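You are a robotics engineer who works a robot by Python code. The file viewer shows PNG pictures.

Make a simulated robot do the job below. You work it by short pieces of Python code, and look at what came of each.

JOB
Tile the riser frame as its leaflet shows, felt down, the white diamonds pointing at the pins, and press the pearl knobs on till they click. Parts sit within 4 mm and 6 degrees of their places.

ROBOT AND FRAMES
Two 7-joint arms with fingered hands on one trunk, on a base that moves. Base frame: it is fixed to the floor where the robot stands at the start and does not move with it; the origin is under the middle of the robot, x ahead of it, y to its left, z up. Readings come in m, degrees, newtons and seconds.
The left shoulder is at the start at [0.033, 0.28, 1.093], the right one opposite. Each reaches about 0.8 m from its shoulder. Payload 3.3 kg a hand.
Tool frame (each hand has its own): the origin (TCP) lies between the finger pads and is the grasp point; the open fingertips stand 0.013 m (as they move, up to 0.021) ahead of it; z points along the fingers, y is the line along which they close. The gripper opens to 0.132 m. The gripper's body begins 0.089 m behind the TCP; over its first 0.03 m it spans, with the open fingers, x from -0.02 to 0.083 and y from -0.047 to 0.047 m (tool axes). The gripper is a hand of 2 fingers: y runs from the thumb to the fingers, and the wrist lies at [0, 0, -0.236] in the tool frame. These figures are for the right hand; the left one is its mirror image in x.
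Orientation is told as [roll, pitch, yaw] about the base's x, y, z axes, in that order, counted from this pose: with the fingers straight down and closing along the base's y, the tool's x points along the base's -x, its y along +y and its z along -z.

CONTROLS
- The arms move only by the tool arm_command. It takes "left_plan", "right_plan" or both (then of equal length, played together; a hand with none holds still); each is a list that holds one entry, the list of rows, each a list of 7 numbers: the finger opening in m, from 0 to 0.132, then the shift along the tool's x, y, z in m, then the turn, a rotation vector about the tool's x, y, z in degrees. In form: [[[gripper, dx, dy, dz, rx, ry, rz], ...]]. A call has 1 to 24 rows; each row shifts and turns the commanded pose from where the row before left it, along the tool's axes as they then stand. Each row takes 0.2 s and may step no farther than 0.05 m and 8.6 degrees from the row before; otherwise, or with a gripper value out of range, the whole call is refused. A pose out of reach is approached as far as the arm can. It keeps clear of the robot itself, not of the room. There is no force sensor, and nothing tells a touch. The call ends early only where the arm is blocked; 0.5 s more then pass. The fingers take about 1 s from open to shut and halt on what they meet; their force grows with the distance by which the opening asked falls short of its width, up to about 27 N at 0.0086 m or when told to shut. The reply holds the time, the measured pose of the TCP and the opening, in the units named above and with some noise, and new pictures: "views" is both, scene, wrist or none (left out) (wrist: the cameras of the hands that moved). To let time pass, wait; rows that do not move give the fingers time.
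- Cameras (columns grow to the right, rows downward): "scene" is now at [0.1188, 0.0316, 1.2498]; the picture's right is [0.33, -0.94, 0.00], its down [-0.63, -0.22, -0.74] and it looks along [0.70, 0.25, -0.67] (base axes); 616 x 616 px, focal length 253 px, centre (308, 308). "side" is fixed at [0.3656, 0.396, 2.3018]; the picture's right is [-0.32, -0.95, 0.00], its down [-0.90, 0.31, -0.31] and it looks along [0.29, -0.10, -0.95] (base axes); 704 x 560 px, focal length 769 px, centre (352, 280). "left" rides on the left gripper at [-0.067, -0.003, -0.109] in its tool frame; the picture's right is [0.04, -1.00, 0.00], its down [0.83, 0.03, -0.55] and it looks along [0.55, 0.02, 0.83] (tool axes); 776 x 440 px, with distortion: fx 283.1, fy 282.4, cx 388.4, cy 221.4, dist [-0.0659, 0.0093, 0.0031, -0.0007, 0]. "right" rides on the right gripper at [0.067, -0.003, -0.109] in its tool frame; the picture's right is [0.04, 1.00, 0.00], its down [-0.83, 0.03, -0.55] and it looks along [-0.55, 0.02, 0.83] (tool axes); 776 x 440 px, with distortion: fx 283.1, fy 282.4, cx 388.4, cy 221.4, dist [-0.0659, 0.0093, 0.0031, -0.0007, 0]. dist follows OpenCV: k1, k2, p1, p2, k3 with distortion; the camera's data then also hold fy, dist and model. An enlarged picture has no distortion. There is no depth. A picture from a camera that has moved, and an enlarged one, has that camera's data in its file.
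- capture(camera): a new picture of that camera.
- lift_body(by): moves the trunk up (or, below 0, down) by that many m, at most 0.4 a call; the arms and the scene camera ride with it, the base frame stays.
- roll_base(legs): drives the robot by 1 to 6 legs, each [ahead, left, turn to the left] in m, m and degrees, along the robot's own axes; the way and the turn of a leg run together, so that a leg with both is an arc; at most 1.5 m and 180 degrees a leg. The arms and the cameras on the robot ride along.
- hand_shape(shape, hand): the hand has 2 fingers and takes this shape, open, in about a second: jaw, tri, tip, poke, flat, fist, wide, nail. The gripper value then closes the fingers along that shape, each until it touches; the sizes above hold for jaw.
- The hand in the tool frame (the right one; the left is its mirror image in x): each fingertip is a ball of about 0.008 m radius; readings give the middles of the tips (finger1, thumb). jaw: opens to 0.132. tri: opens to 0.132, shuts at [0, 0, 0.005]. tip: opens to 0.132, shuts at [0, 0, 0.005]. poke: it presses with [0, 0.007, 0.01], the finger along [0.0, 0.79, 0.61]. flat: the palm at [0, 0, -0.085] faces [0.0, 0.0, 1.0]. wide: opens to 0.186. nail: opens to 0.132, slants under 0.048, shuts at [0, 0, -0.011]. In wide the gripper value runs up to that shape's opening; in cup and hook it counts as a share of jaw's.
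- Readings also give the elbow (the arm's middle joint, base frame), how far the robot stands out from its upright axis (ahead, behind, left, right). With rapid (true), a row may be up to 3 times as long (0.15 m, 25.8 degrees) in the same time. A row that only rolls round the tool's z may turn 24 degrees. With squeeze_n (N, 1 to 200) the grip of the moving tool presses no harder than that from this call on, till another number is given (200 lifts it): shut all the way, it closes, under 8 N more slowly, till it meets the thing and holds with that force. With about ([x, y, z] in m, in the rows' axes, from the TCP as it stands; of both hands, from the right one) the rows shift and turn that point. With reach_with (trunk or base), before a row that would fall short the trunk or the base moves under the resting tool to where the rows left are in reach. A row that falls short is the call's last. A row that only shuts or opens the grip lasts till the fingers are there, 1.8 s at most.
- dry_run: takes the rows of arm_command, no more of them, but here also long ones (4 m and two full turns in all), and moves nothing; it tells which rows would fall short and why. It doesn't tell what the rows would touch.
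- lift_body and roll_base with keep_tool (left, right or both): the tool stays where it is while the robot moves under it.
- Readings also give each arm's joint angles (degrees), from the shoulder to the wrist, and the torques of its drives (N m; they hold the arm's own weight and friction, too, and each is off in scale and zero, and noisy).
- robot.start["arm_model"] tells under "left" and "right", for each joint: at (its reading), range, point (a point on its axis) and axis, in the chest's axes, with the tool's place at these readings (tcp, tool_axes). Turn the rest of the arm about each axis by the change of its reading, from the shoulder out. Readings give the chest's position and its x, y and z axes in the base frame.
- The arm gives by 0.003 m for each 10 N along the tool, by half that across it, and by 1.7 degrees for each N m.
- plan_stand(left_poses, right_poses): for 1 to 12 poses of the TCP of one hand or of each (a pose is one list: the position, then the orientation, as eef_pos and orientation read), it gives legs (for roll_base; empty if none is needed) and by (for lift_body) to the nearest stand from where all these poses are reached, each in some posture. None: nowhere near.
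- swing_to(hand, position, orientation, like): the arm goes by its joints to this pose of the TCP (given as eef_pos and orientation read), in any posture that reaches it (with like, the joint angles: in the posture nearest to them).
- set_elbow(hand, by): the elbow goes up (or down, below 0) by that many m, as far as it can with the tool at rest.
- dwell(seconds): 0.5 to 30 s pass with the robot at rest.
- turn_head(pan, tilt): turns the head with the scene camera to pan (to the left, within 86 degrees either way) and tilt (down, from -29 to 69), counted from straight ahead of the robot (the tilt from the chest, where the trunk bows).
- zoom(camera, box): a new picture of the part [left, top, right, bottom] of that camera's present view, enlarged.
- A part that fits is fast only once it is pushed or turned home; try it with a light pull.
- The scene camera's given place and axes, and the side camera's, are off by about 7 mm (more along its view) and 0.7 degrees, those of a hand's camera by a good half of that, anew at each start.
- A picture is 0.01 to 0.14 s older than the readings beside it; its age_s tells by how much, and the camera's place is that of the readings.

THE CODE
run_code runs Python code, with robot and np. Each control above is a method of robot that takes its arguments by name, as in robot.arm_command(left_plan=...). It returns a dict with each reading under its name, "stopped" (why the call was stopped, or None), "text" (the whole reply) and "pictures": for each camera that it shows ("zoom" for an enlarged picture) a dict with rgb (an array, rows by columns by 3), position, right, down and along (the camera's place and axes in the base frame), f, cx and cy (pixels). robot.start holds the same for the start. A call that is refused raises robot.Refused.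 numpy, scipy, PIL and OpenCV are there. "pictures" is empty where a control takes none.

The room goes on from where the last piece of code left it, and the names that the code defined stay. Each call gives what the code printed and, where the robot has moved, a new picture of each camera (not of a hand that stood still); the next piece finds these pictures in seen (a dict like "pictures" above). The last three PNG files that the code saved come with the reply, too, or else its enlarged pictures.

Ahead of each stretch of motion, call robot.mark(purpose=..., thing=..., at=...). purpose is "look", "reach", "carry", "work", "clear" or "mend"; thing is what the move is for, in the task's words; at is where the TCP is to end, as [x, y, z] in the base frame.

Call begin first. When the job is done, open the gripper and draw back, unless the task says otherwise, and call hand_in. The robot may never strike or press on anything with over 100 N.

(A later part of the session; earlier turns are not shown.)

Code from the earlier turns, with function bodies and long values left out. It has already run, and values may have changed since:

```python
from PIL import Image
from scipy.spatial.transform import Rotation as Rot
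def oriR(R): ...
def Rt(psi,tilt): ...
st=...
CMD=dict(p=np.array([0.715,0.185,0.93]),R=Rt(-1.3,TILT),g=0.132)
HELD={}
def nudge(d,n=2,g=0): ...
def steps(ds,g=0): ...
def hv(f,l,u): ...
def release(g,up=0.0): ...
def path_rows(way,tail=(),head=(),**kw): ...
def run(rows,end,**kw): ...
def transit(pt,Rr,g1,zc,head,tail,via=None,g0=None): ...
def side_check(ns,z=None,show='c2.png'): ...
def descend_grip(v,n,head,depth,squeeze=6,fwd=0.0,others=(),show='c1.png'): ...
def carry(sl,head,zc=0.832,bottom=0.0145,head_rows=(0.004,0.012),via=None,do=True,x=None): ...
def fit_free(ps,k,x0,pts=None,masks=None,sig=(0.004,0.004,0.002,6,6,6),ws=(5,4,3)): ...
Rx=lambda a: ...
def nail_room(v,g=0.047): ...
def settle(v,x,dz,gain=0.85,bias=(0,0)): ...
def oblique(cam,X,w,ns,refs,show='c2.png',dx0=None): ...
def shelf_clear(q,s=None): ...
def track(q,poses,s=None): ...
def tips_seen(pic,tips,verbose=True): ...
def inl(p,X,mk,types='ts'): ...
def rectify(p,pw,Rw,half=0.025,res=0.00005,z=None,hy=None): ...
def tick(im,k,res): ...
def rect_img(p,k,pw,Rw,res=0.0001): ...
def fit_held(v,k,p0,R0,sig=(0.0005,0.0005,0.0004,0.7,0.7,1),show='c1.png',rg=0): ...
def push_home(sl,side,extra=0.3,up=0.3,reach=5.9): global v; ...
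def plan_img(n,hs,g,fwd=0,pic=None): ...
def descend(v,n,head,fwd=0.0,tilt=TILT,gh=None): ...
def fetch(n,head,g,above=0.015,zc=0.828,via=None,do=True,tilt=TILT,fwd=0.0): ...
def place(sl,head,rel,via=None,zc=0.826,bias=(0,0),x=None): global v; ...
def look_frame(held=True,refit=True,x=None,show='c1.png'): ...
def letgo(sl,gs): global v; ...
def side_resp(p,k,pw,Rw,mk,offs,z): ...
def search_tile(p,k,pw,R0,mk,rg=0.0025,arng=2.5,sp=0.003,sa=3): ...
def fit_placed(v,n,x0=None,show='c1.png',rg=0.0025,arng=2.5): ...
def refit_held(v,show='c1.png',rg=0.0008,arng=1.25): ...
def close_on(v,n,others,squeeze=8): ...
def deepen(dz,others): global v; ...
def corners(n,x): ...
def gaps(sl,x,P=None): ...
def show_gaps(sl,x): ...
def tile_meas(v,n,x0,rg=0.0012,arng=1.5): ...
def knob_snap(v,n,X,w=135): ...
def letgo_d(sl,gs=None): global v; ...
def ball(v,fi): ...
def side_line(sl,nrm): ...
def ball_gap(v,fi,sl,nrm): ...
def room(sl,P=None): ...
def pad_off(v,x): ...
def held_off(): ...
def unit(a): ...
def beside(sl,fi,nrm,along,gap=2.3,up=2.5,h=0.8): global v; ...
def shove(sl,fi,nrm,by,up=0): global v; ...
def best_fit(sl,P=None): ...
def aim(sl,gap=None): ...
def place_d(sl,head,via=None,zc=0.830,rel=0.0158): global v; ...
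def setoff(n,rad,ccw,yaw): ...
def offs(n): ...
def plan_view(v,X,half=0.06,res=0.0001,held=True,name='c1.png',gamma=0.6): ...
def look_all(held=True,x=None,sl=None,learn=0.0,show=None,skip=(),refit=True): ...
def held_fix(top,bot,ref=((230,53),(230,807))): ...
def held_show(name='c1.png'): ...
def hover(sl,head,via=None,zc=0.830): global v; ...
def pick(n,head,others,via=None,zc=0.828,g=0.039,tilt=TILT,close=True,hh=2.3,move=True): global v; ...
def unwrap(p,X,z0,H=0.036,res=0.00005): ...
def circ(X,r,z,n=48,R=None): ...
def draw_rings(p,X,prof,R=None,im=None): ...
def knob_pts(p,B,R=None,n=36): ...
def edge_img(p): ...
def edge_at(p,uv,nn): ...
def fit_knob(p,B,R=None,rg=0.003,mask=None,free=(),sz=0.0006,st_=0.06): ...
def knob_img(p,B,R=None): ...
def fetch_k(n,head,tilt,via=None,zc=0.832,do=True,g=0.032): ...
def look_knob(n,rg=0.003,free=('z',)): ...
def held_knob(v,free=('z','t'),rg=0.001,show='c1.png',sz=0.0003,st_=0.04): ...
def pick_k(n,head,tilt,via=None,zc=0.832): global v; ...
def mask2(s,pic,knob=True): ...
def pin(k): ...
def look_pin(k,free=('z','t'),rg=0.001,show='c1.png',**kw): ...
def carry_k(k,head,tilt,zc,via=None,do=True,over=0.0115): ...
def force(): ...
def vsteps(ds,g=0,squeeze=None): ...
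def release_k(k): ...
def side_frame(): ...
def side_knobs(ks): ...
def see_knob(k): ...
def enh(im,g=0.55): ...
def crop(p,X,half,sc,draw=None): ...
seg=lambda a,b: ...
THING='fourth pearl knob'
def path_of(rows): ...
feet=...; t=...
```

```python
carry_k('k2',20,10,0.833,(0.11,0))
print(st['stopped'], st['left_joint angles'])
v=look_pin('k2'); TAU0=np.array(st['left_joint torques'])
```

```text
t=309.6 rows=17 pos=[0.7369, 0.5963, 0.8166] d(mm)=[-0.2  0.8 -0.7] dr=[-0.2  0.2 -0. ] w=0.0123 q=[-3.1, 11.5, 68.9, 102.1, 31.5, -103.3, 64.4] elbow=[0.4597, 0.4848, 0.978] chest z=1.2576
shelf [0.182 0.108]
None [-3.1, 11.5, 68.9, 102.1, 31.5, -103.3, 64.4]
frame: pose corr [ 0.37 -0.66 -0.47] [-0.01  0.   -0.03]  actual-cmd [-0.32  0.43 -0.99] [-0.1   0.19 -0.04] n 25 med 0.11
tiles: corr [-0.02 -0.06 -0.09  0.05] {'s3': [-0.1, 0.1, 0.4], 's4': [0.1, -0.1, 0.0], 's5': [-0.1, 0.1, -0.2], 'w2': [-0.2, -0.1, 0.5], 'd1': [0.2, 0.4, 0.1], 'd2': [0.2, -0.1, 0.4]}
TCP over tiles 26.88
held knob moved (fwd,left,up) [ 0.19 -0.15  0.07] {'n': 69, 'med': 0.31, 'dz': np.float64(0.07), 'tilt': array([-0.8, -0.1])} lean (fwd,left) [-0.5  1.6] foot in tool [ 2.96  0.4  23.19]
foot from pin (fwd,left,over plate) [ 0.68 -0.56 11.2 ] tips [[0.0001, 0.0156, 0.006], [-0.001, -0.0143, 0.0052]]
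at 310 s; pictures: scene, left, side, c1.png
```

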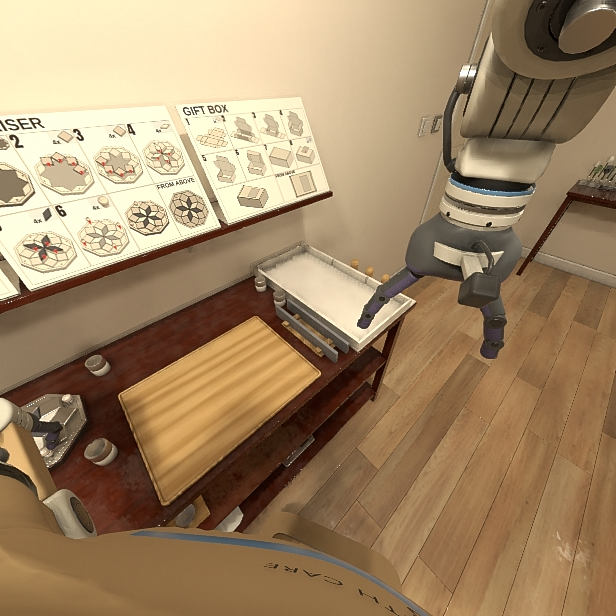

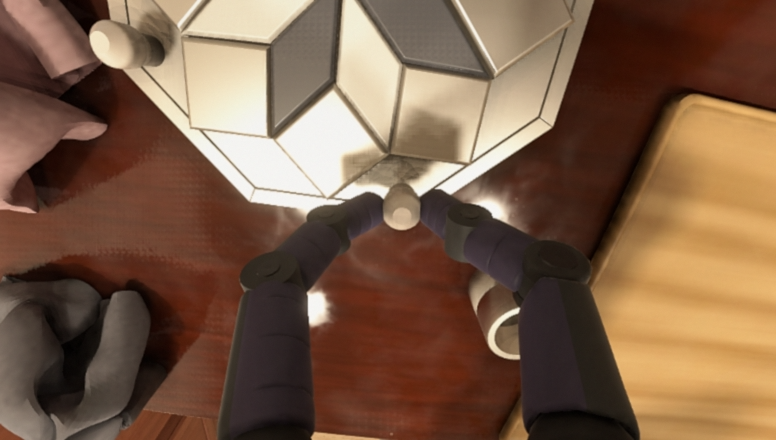

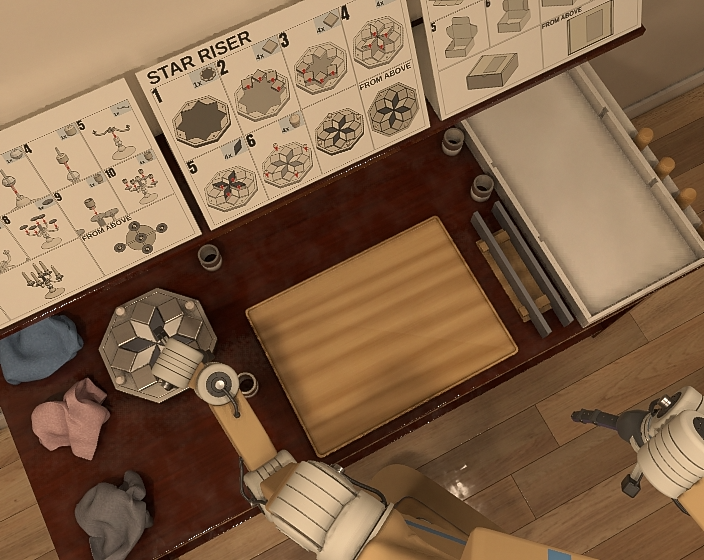

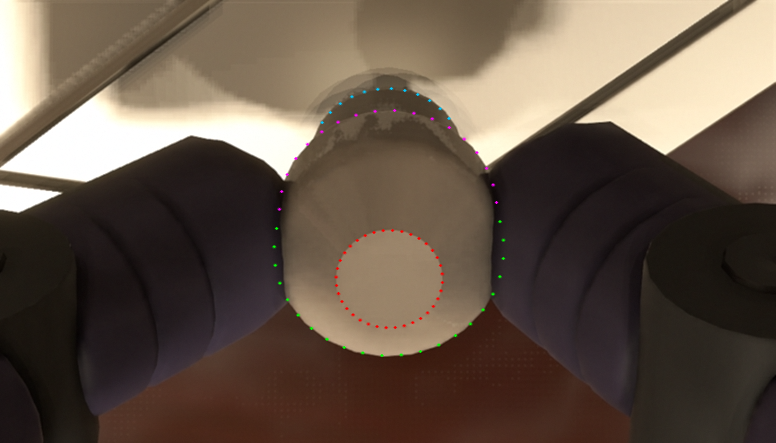

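```python
robot.mark(purpose='work',thing=THING,at=list(map(float,CMD['p']-[0,0,0.0115])))
e=v.e
vsteps([hv(-e[0],-e[1],-2.5),hv(0,0,-2.5),hv(0,0,-2.5),hv(0,0,-1.5)])
v=look_pin('k2',sz=0.002); force()
```

```text
t=310.7 rows=4 pos=[0.7343, 0.5962, 0.8068] d(mm)=[-1.9  0.4 -1.5] dr=[-0.1  0.2 -0. ] w=0.0123 q=[-2.4, 10.5, 69.4, 101.0, 31.5, -101.4, 63.5] elbow=[0.4586, 0.4828, 0.9775] chest z=1.2576
frame: pose corr [ 0.35 -0.49 -0.66] [-0.01  0.01 -0.03]  actual-cmd [-1.01 -0.   -1.29] [-0.01  0.21 -0.04] n 29 med 0.11
tiles: corr [-0.02  0.05 -0.12  0.02] {'s3': [-0.1, 0.2, 0.2], 's4': [0.1, -0.1, 0.0], 's5': [-0.0, -0.0, 0.1], 'w2': [-0.2, -0.1, 0.3], 'd1': [0.2, 0.2, -0.7]}
TCP over tiles 17.54
held knob moved (fwd,left,up) [0.35 0.06 0.17] {'n': 70, 'med': 0.35, 'dz': np.float64(0.16), 'tilt': array([ 0.4, -0.7])} lean (fwd,left) [-1.4  1.4] foot in tool [ 2.59  0.46 23.09]
foot from pin (fwd,left,over plate) [-0.41  0.07  2.03] tips [[0.0001, 0.0156, 0.006], [-0.001, -0.0143, 0.0052]]
hand pushes (fwd,left,up) N [-0.3 -0.1  0.2] dtau [-0.12 -0.17 -0.21  0.1   0.13 -0.05 -0.01]
at 311 s; pictures: scene, left, side, c1.png
```

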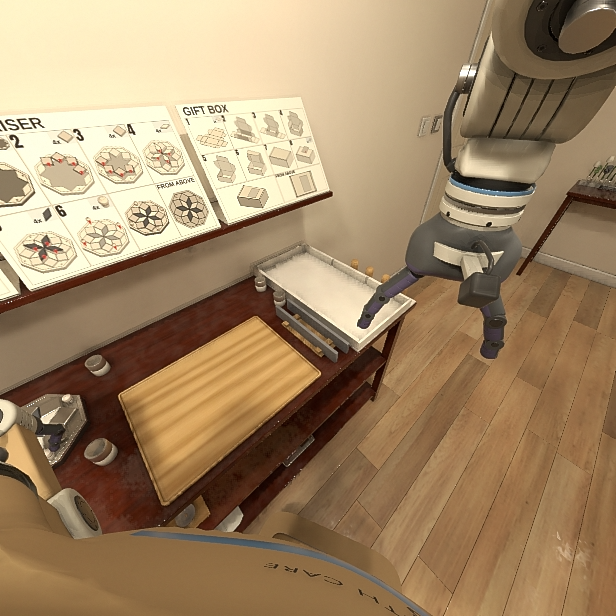

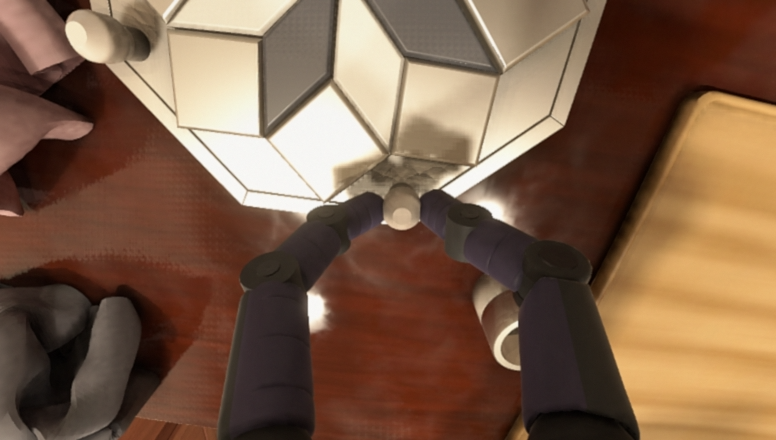

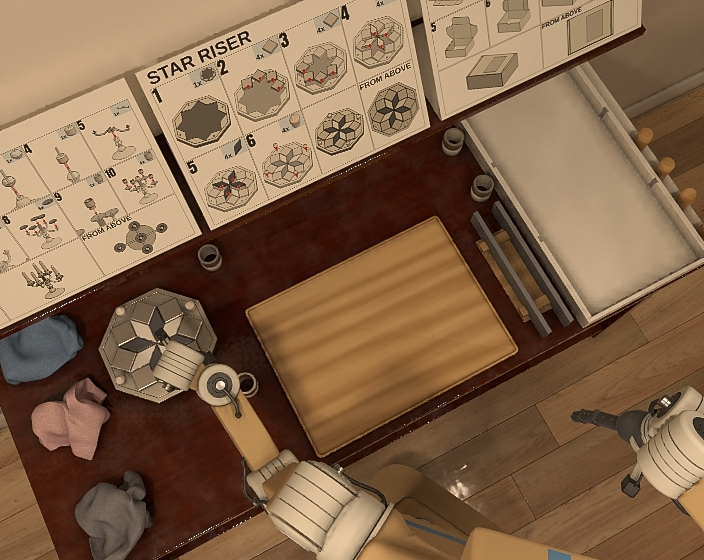

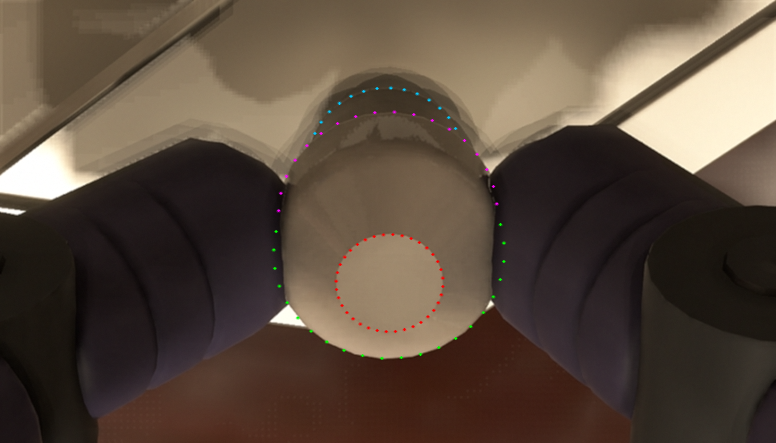

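```python
vsteps([hv(0.3,0,-2.5),hv(0.3,0,-2.5),hv(0.2,0,-2.5),hv(0.2,0,-2.0)],squeeze=22)
v=look_pin('k2',sz=0.002); force()
```

```text
t=311.6 rows=4 pos=[0.7359, 0.5971, 0.8032] d(mm)=[-1.3  1.   4.4] dr=[ 0.1 -0.2 -0.1] w=0.0124 q=[-1.6, 10.5, 70.0, 99.8, 31.4, -100.0, 62.7] elbow=[0.4639, 0.4772, 0.9795] chest z=1.2575
frame: pose corr [ 0.96 -0.71  0.44] [0.   0.01 0.06]  actual-cmd [-0.99  0.03  5.04] [ 0.15 -0.18 -0.05] n 40 med 0.34
tiles: corr [-0.06  0.06  0.02  0.02] {'s3': [-0.1, 0.0, 0.4], 's4': [0.1, -0.1, 0.0], 's5': [-0.0, 0.0, 0.1], 'w2': [-0.2, -0.1, 0.4], 'd1': [0.2, 0.2, -0.6]}
TCP over tiles 14.51
held knob moved (fwd,left,up) [-0.47 -0.05  1.82] {'n': 69, 'med': 0.35, 'dz': np.float64(1.84), 'tilt': array([1. , 1.5])} lean (fwd,left) [-0.7 -0.1] foot in tool [ 2.73  0.41 21.21]
foot from pin (fwd,left,over plate) [0.28 0.07 0.83] tips [[0.0001, 0.0144, 0.0049], [0.0004, -0.0141, 0.0043]]
hand pushes (fwd,left,up) N [  4.6  -0.4 -16.7] dtau [ 0.02 -3.7  -0.33 -4.45 -0.01  0.21 -0.1 ]
at 312 s; pictures: scene, left, side, c1.png
```

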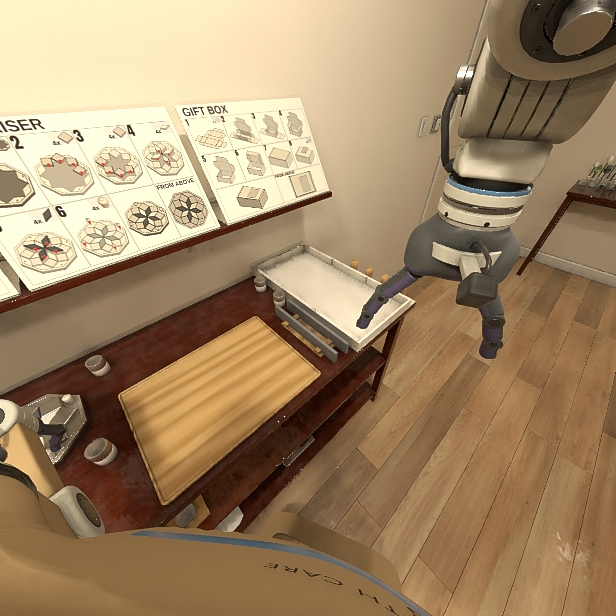

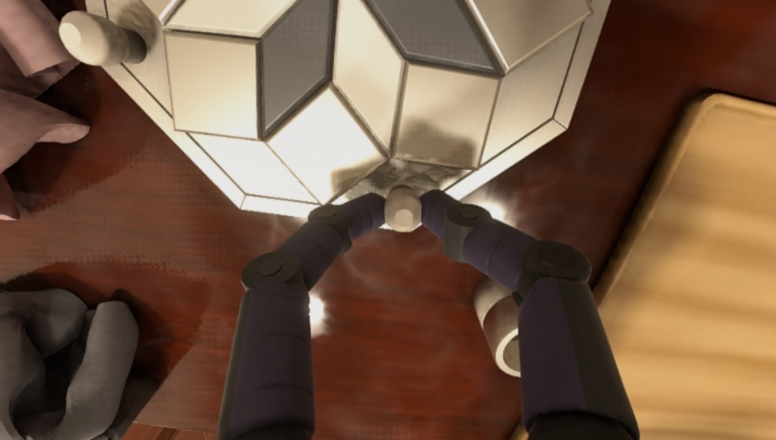

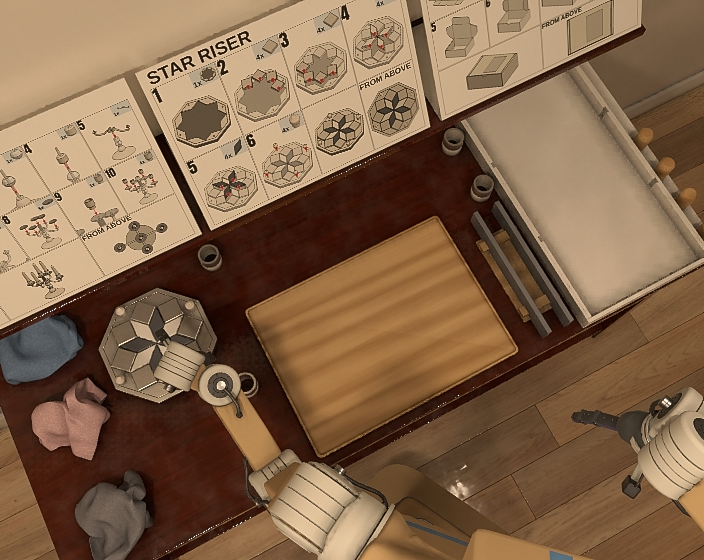

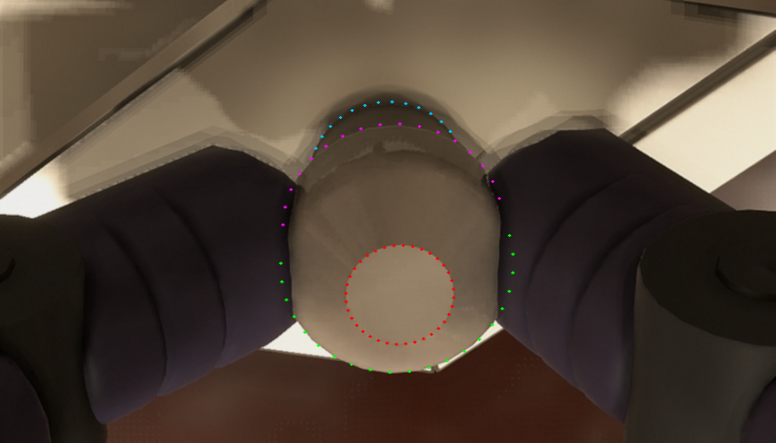

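```python
vsteps([hv(-0.5,0,4.3),hv(-0.3,0,3.2)])
vsteps([hv(0,0,0),hv(0,0,0.5),hv(0,0,1.6),hv(0,0,2.0)],squeeze=1)
v=look_pin('k2',sz=0.004,rg=0.002); force()
```

```text
t=312.2 rows=2 pos=[0.7361, 0.5963, 0.8044] d(mm)=[-0.3  0.4 -1.9] dr=[0.1 0.1 0. ] w=0.0122 q=[-2.1, 10.6, 69.6, 100.4, 31.5, -100.8, 63.2] elbow=[0.4622, 0.4815, 0.9785] chest z=1.2577
t=313.5 rows=4 pos=[0.736, 0.5962, 0.8082] d(mm)=[-0.4  0.3 -2.2] dr=[0.1 0.1 0. ] w=0.011 q=[-2.6, 10.6, 69.2, 101.3, 31.6, -101.7, 63.6] elbow=[0.4596, 0.4809, 0.979] chest z=1.2578
frame: pose corr [-0.35 -0.51  0.01] [-0.    0.    0.01]  actual-cmd [-1.13 -0.01 -2.05] [ 0.03  0.19 -0.04] n 31 med 0.11
tiles: corr [-0.05  0.08 -0.03  0.02] {'s3': [-0.1, 0.0, 0.6], 's4': [0.1, -0.0, -0.1], 's5': [-0.0, -0.0, 0.2], 'w2': [-0.2, -0.1, 0.4], 'd1': [0.4, 0.2, -0.4]}
TCP over tiles 18.96
held knob moved (fwd,left,up) [ 1.75  0.11 -1.42] {'n': 64, 'med': 1.12, 'dz': np.float64(-1.42), 'tilt': array([-0.2,  0.1])} lean (fwd,left) [-0.2  0. ] foot in tool [ 1.25  0.52 22.91]
foot from pin (fwd,left,over plate) [0.96 0.2  3.85] tips [[0.0012, 0.015, 0.0062], [0.0, -0.0145, 0.0057]]
hand pushes (fwd,left,up) N [-1.  -0.3  3.7] dtau [ 0.45  1.62  0.14  0.52  0.03 -0.18 -0.03]
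at 313 s; pictures: scene, left, side, c1.png
```

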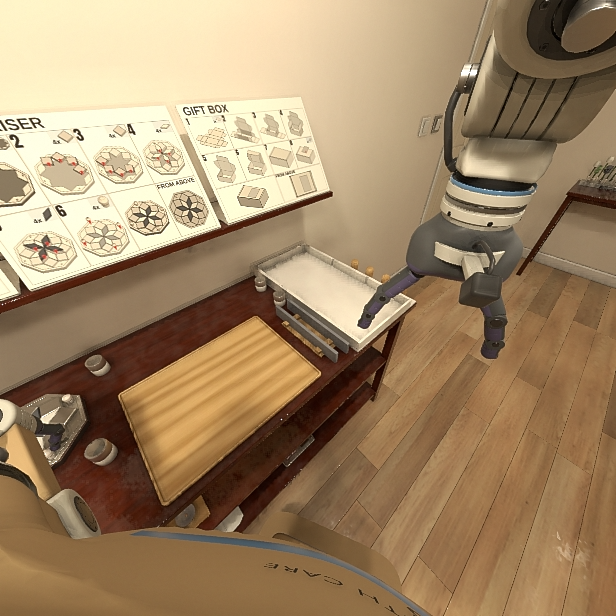

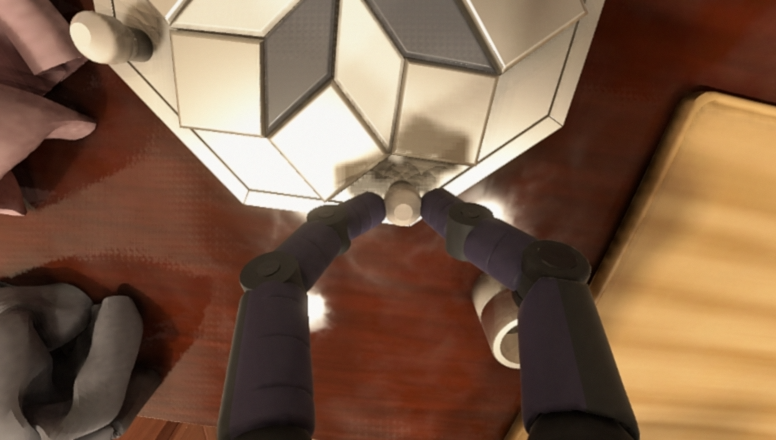

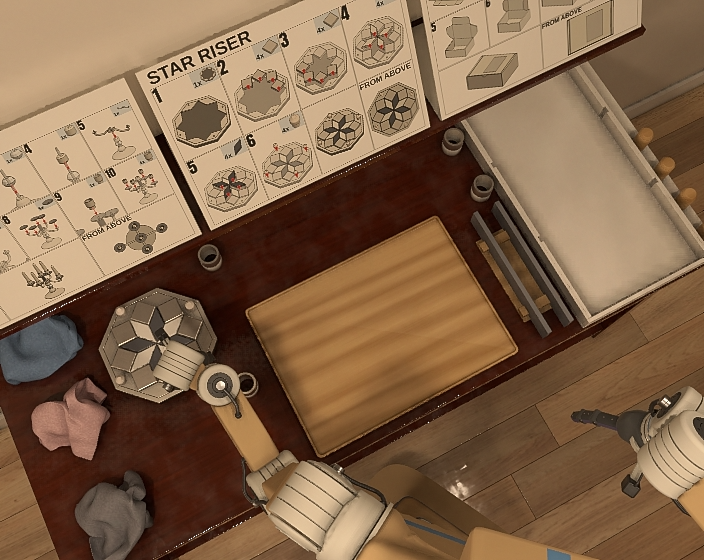

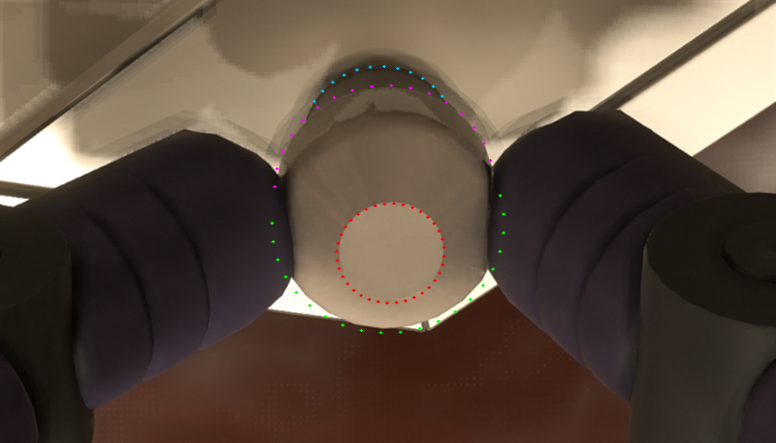

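```python
v=look_pin('k2',sz=0.004,rg=0.002); force()
```

```text
frame: pose corr [-0.35 -0.51  0.01] [-0.    0.    0.01]  actual-cmd [-1.14 -0.01 -2.05] [ 0.03  0.19 -0.04] n 31 med 0.12
tiles: corr [-0.05  0.1  -0.07  0.03] {'s3': [-0.1, 0.0, 0.6], 's4': [0.1, -0.0, -0.1], 's5': [-0.0, -0.0, 0.5], 'w2': [-0.2, -0.0, 0.4], 'd1': [0.4, 0.2, -0.5]}
TCP over tiles 18.92
held knob moved (fwd,left,up) [-0.64 -0.08 -2.79] {'n': 69, 'med': 0.37, 'dz': np.float64(-2.79), 'tilt': array([ 0.3, -0.6])} lean (fwd,left) [-0.8 -0.1] foot in tool [ 2.36  0.43 25.55]
foot from pin (fwd,left,over plate) [0.33 0.14 1.03] tips [[0.0012, 0.015, 0.0062], [0.0, -0.0145, 0.0057]]
hand pushes (fwd,left,up) N [-1.  -0.3  3.7] dtau [ 0.45  1.62  0.14  0.52  0.03 -0.18 -0.03]
at 313 s; pictures: c1.png
```

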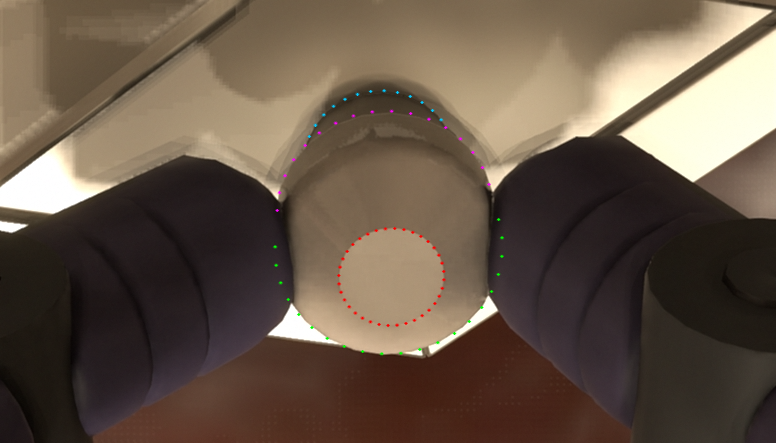

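```python
p0=CMD['p'].copy()
for tgt,head in (((0.68,0.42,0.89),10),((0.66,0.40,0.89),5),((0.66,0.45,0.89),10),((0.70,0.38,0.89),5)):
    R=Rt(head,10)
    way=[(p0+np.array([-0.01,-0.02,0.055]),CMD['R'],0.032),(np.array(tgt),R,0.032)]
    rows,end=path_rows(way,head=(0.008,0.016),vmax=0.043,wmax=7.5)
    print(tgt,len(rows),robot.dry_run(left_plan=[rows])['text'].split('\n')[0][:160])
    print(np.array([p for p,_ in path_of(rows)]).round(3))
```

```text
(0.68, 0.42, 0.89) 8 left hand would fall short: row 5, 6, 7 (row 5: joint 6 at its end (1 is at the shoulder); short by 0.036 m and 2.0 degrees; another posture of the arm reaches 
[[0.736 0.596 0.818]
 [0.736 0.596 0.834]
 [0.73  0.584 0.857]
 [0.72  0.559 0.872]
 [0.708 0.524 0.882]
 [0.695 0.481 0.887]
 [0.685 0.442 0.89 ]
 [0.68  0.42  0.89 ]]
(0.66, 0.4, 0.89) 9 left hand would fall short: row 5, 6, 7, 8 (row 5: joint 6 at its end (1 is at the shoulder); short by 0.027 m and 3.0 degrees; another posture of the arm reach
[[0.736 0.596 0.818]
 [0.736 0.596 0.834]
 [0.731 0.585 0.856]
 [0.72  0.563 0.871]
 [0.708 0.532 0.879]
 [0.694 0.497 0.885]
 [0.679 0.457 0.888]
 [0.667 0.42  0.89 ]
 [0.66  0.4   0.89 ]]
(0.66, 0.45, 0.89) 8 left hand would fall short: row 5, 6, 7 (row 5: joint 6 at its end (1 is at the shoulder); short by 0.029 m and 2.0 degrees; another posture of the arm reaches 
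[[0.736 0.596 0.818]
 [0.736 0.596 0.834]
 [0.731 0.585 0.855]
 [0.72  0.564 0.871]
 [0.705 0.534 0.881]
 [0.687 0.5   0.887]
 [0.669 0.468 0.89 ]
 [0.66  0.45  0.89 ]]
(0.7, 0.38, 0.89) 9 left hand would fall short: row 5, 6, 7, 9 (row 5: joint 6 at its end (1 is at the shoulder); short by 0.028 m and 3.0 degrees; another posture of the arm reach
[[0.736 0.596 0.818]
 [0.736 0.596 0.834]
 [0.73  0.585 0.857]
 [0.722 0.561 0.871]
 [0.715 0.528 0.879]
 [0.708 0.489 0.885]
 [0.703 0.444 0.889]
 [0.701 0.402 0.89 ]
 [0.7   0.38  0.89 ]]
at 313 s; pictures: scene, side
```

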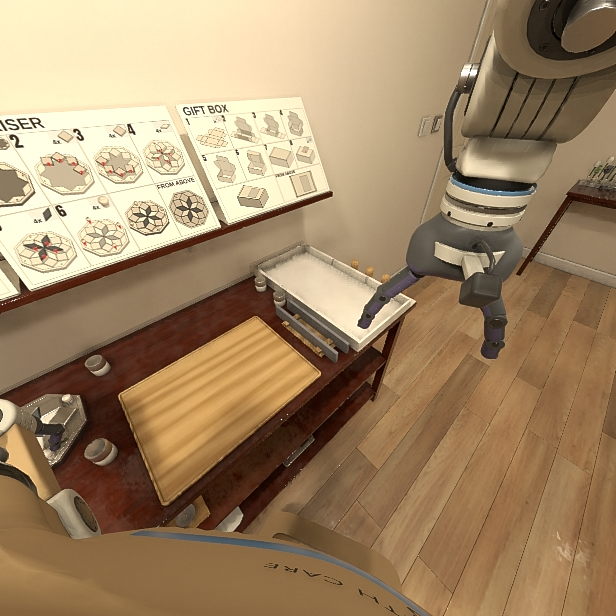

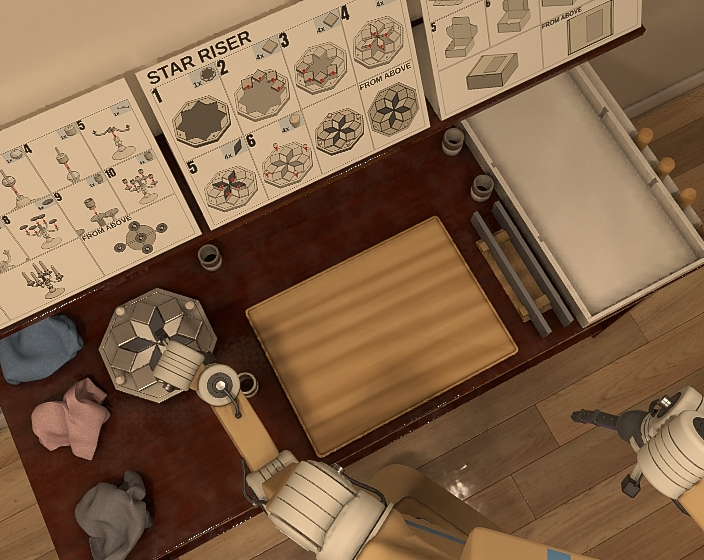

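```python
for tgt,head,tilt in (((0.74,0.38,0.90),5,30),((0.72,0.38,0.90),5,35),((0.76,0.36,0.89),0,25),((0.76,0.38,0.91),5,35)):
    R=Rt(head,tilt)
    way=[(p0+np.array([0.002,-0.02,0.052]),Rt(18,15),0.032),(np.array(tgt),R,0.07)]
    rows,end=path_rows(way,head=(0.008,0.016),vmax=0.043,wmax=7.5)
    print(tgt,head,tilt,len(rows),robot.dry_run(left_plan=[rows])['text'].split('\n')[0][:160])
print(np.array([p for p,_ in path_of(rows)]).round(3),[r[0] for r in rows])
```

```text
(0.74, 0.38, 0.9) 5 30 9 every row is in reach
(0.72, 0.38, 0.9) 5 35 9 every row is in reach
(0.76, 0.36, 0.89) 0 25 10 every row is in reach
(0.76, 0.38, 0.91) 5 35 9 every row is in reach
[[0.736 0.596 0.818]
 [0.736 0.596 0.834]
 [0.738 0.583 0.855]
 [0.74  0.557 0.873]
 [0.744 0.523 0.888]
 [0.748 0.485 0.899]
 [0.753 0.441 0.907]
 [0.758 0.401 0.91 ]
 [0.76  0.38  0.91 ]] [0, 0, 0.021435046842678364, 0.03694909580392074, 0.04481835870774913, 0.05268762161157753, 0.06055688451540593, 0.06685229483846865, 0.07]
at 313 s; pictures: scene, side
```

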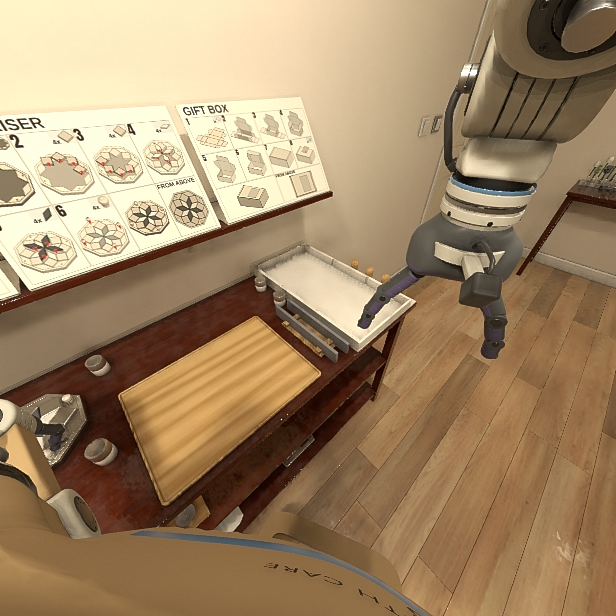

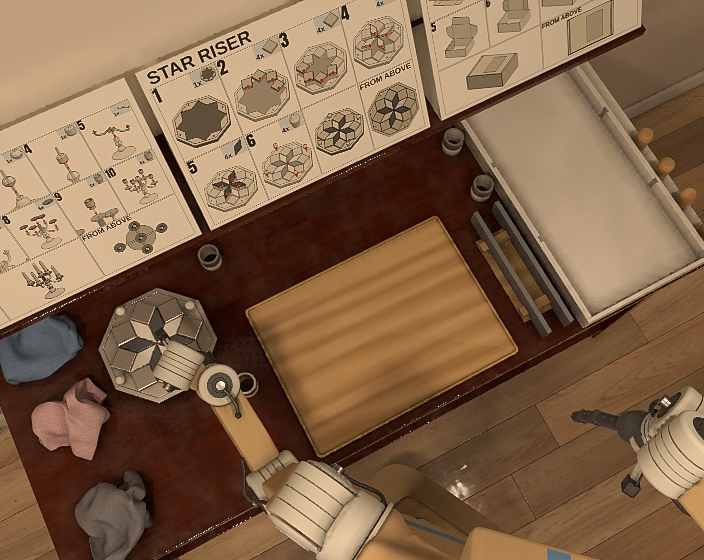

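```python
release_k('k2')
v=look_pin('k2',sz=0.004,rg=0.002); force()
ok=abs(v.e[0])<1.5 and abs(v.e[1])<1.5 and v.e[2]<1.6
print(ok, st['left_gripper'] if 'left_gripper' in st else '')
if ok:
    p0=CMD['p'].copy(); tgt=np.array((0.74,0.38,0.90))
    robot.mark(purpose='clear',thing='fourth pearl knob',at=list(map(float,tgt)))
    way=[(p0+np.array([0.002,-0.02,0.052]),Rt(18,15),0.032),(tgt,Rt(5,30),0.08)]
    rows,end=path_rows(way,head=(0.008,0.016),vmax=0.043,wmax=7.5)
    run(rows,end)
    Image.fromarray(side_knobs(['k0','k1','k2','k3'])).save('c2.png')
    z=robot.zoom(camera='side',box=[80,283,237,408]); Image.fromarray(z['pictures']['zoom']['rgb']).save('c3.png')
```

```text
t=314.6 rows=1 pos=[0.7342, 0.5981, 0.8101] d(mm)=[-2.2  2.2 -0.6] dr=[0.1 0.1 0. ] w=0.0316 q=[-2.7, 10.7, 69.3, 101.5, 31.6, -102.0, 63.6] elbow=[0.4606, 0.4831, 0.9798] chest z=1.2578
frame: pose corr [ 0.33 -1.38 -0.03] [-0.01  0.   -0.02]  actual-cmd [-1.71  0.48 -0.88] [ 0.02  0.19 -0.05] n 31 med 0.09
tiles: corr [ 0.03 -0.03 -0.21  0.01] {'s3': [0.0, 0.0, 0.2], 's4': [-0.0, -0.0, 0.0], 's5': [0.0, -0.0, 0.1], 'w2': [-0.1, -0.1, 0.3], 'd1': [0.2, 0.3, -0.1]}
TCP over tiles 20.26
held knob moved (fwd,left,up) [ 0.37 -0.6  -1.53] {'n': 87, 'med': 0.49, 'dz': np.float64(-1.53), 'tilt': array([-0.,  0.])} lean (fwd,left) [-0.8 -0.1] foot in tool [ 2.26 -0.17 27.11]
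foot from pin (fwd,left,over plate) [0.35 0.05 0.84] tips [[0.0, 0.0239, 0.0059], [0.0002, -0.0256, 0.0047]]
hand pushes (fwd,left,up) N [-0.  -0.5 -0. ] dtau [ 0.52  0.14  0.05 -0.16  0.05 -0.09 -0.06]
True 
t=316.9 rows=9 pos=[0.7382, 0.3813, 0.896] d(mm)=[-1.8  1.3 -4. ] dr=[0.3 0.  0.1] w=0.0784 q=[-17.7, 17.1, 23.0, 133.5, 9.4, -100.0, 125.7] elbow=[0.4405, 0.5368, 0.9892] chest z=1.2573
frame in the side camera: shift mm [-0.54  1.94] turn -0.03 size 0.08 [23, 25, 24, 24]
k0 off [0.29 0.12] = higher by 0.75 across -0.04 {'n': 88, 'med': 0.2, 'dz': np.float64(-0.0), 'tilt': array([-0.,  0.])}
k1 off [0.15 0.1 ] = higher by 0.5 across -0.02 {'n': 88, 'med': 0.2, 'dz': np.float64(-0.0), 'tilt': array([-0.,  0.])}
k2 off [0.01 0.06] = higher by 0.15 across 0.05 {'n': 84, 'med': 0.18, 'dz': np.float64(-0.0), 'tilt': array([-0.,  0.])}
k3 off [0.1  0.06] = higher by 0.32 across 0.03 {'n': 90, 'med': 0.28, 'dz': np.float64(-0.0), 'tilt': array([-0.,  0.])}
at 317 s; pictures: scene, left, side, c1.png, c2.png, c3.png
```

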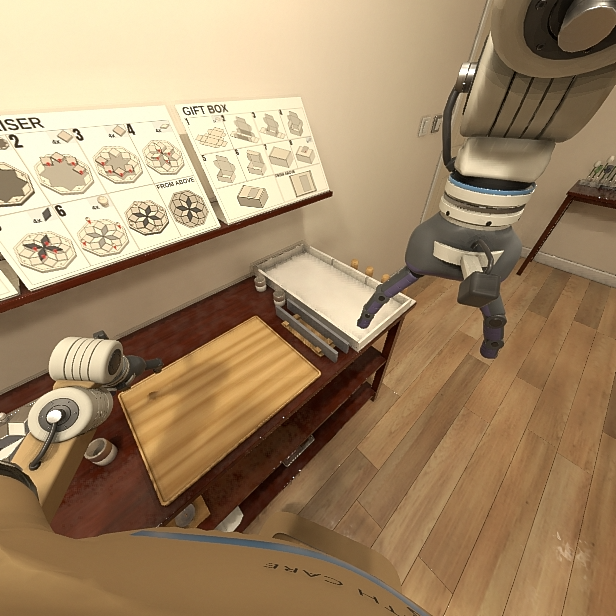

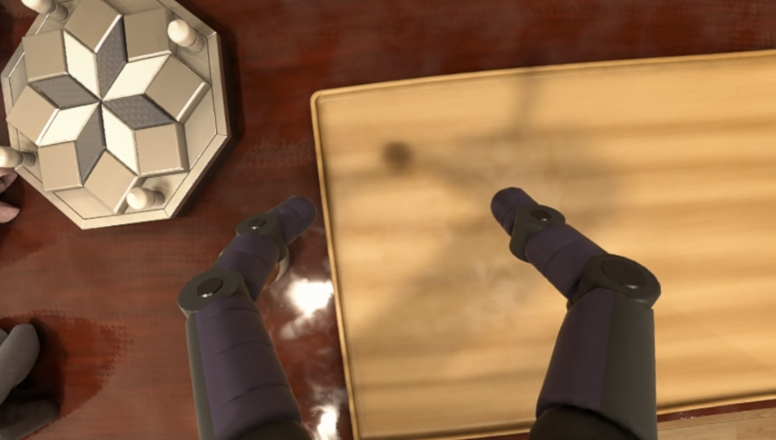

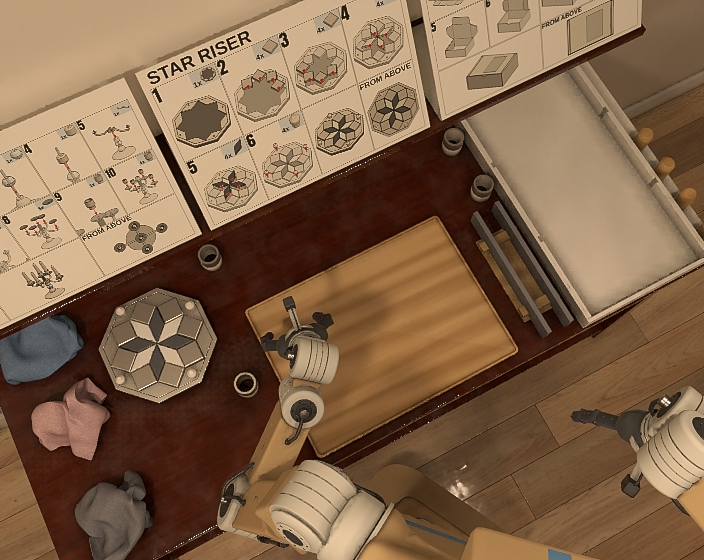

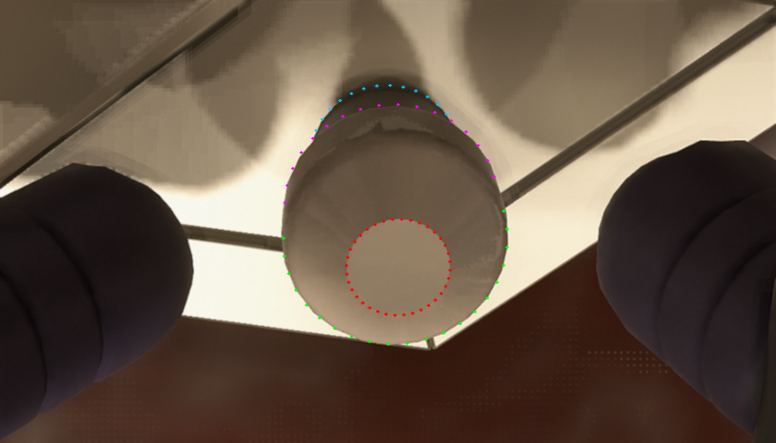

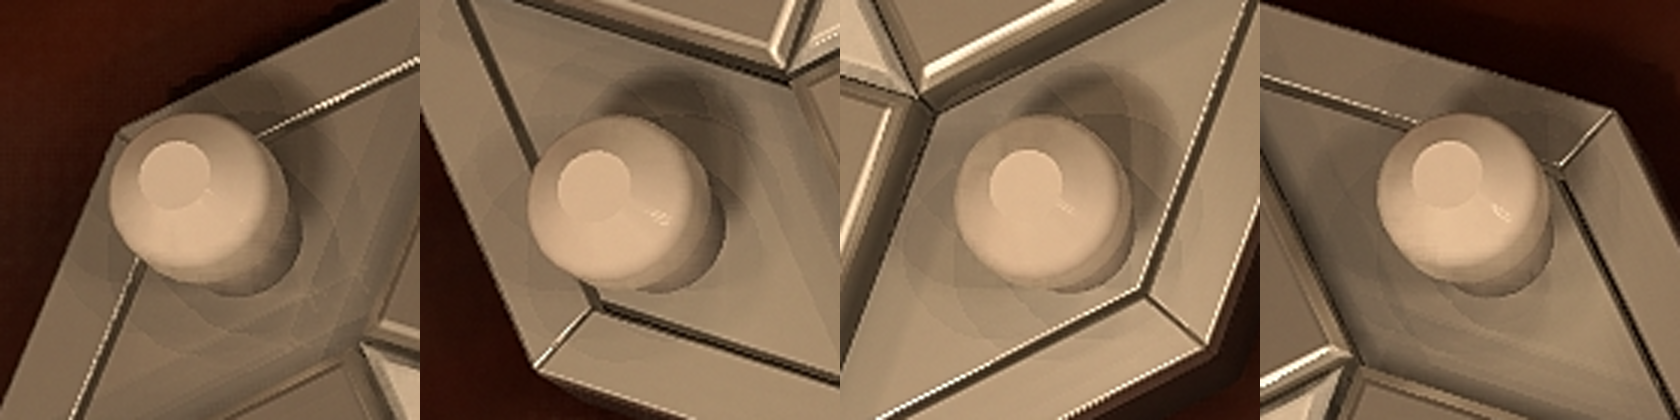

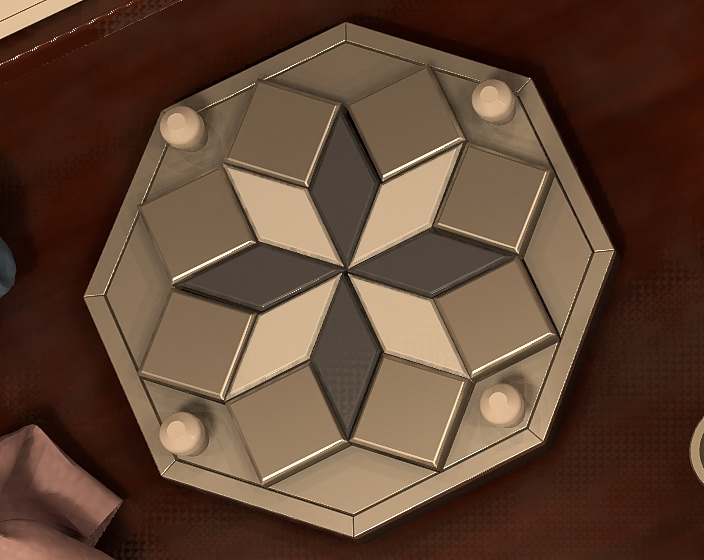

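```python
z=robot.zoom(camera='side',box=[180,60,430,240]); Image.fromarray(z['pictures']['zoom']['rgb']).save('c1.png')
z=robot.zoom(camera='left',box=[0,0,300,240]); Image.fromarray(z['pictures']['zoom']['rgb']).save('c2.png')
```

```text
at 317 s; pictures: c1.png, c2.png
```

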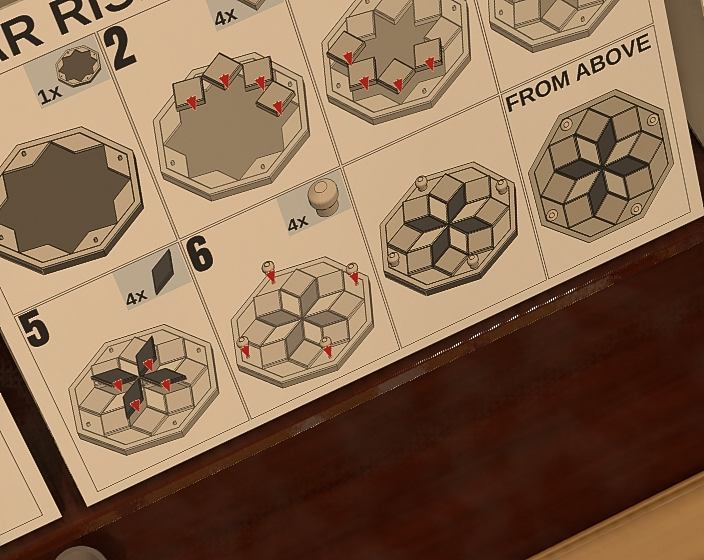

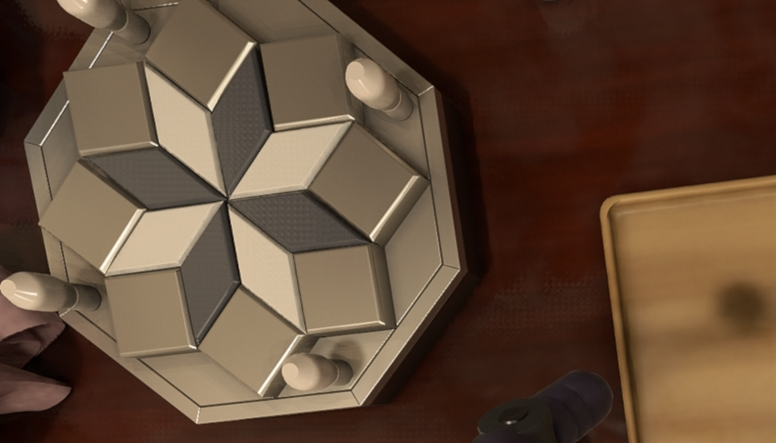

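Request:
hand_in()

```text
Handed in.
```

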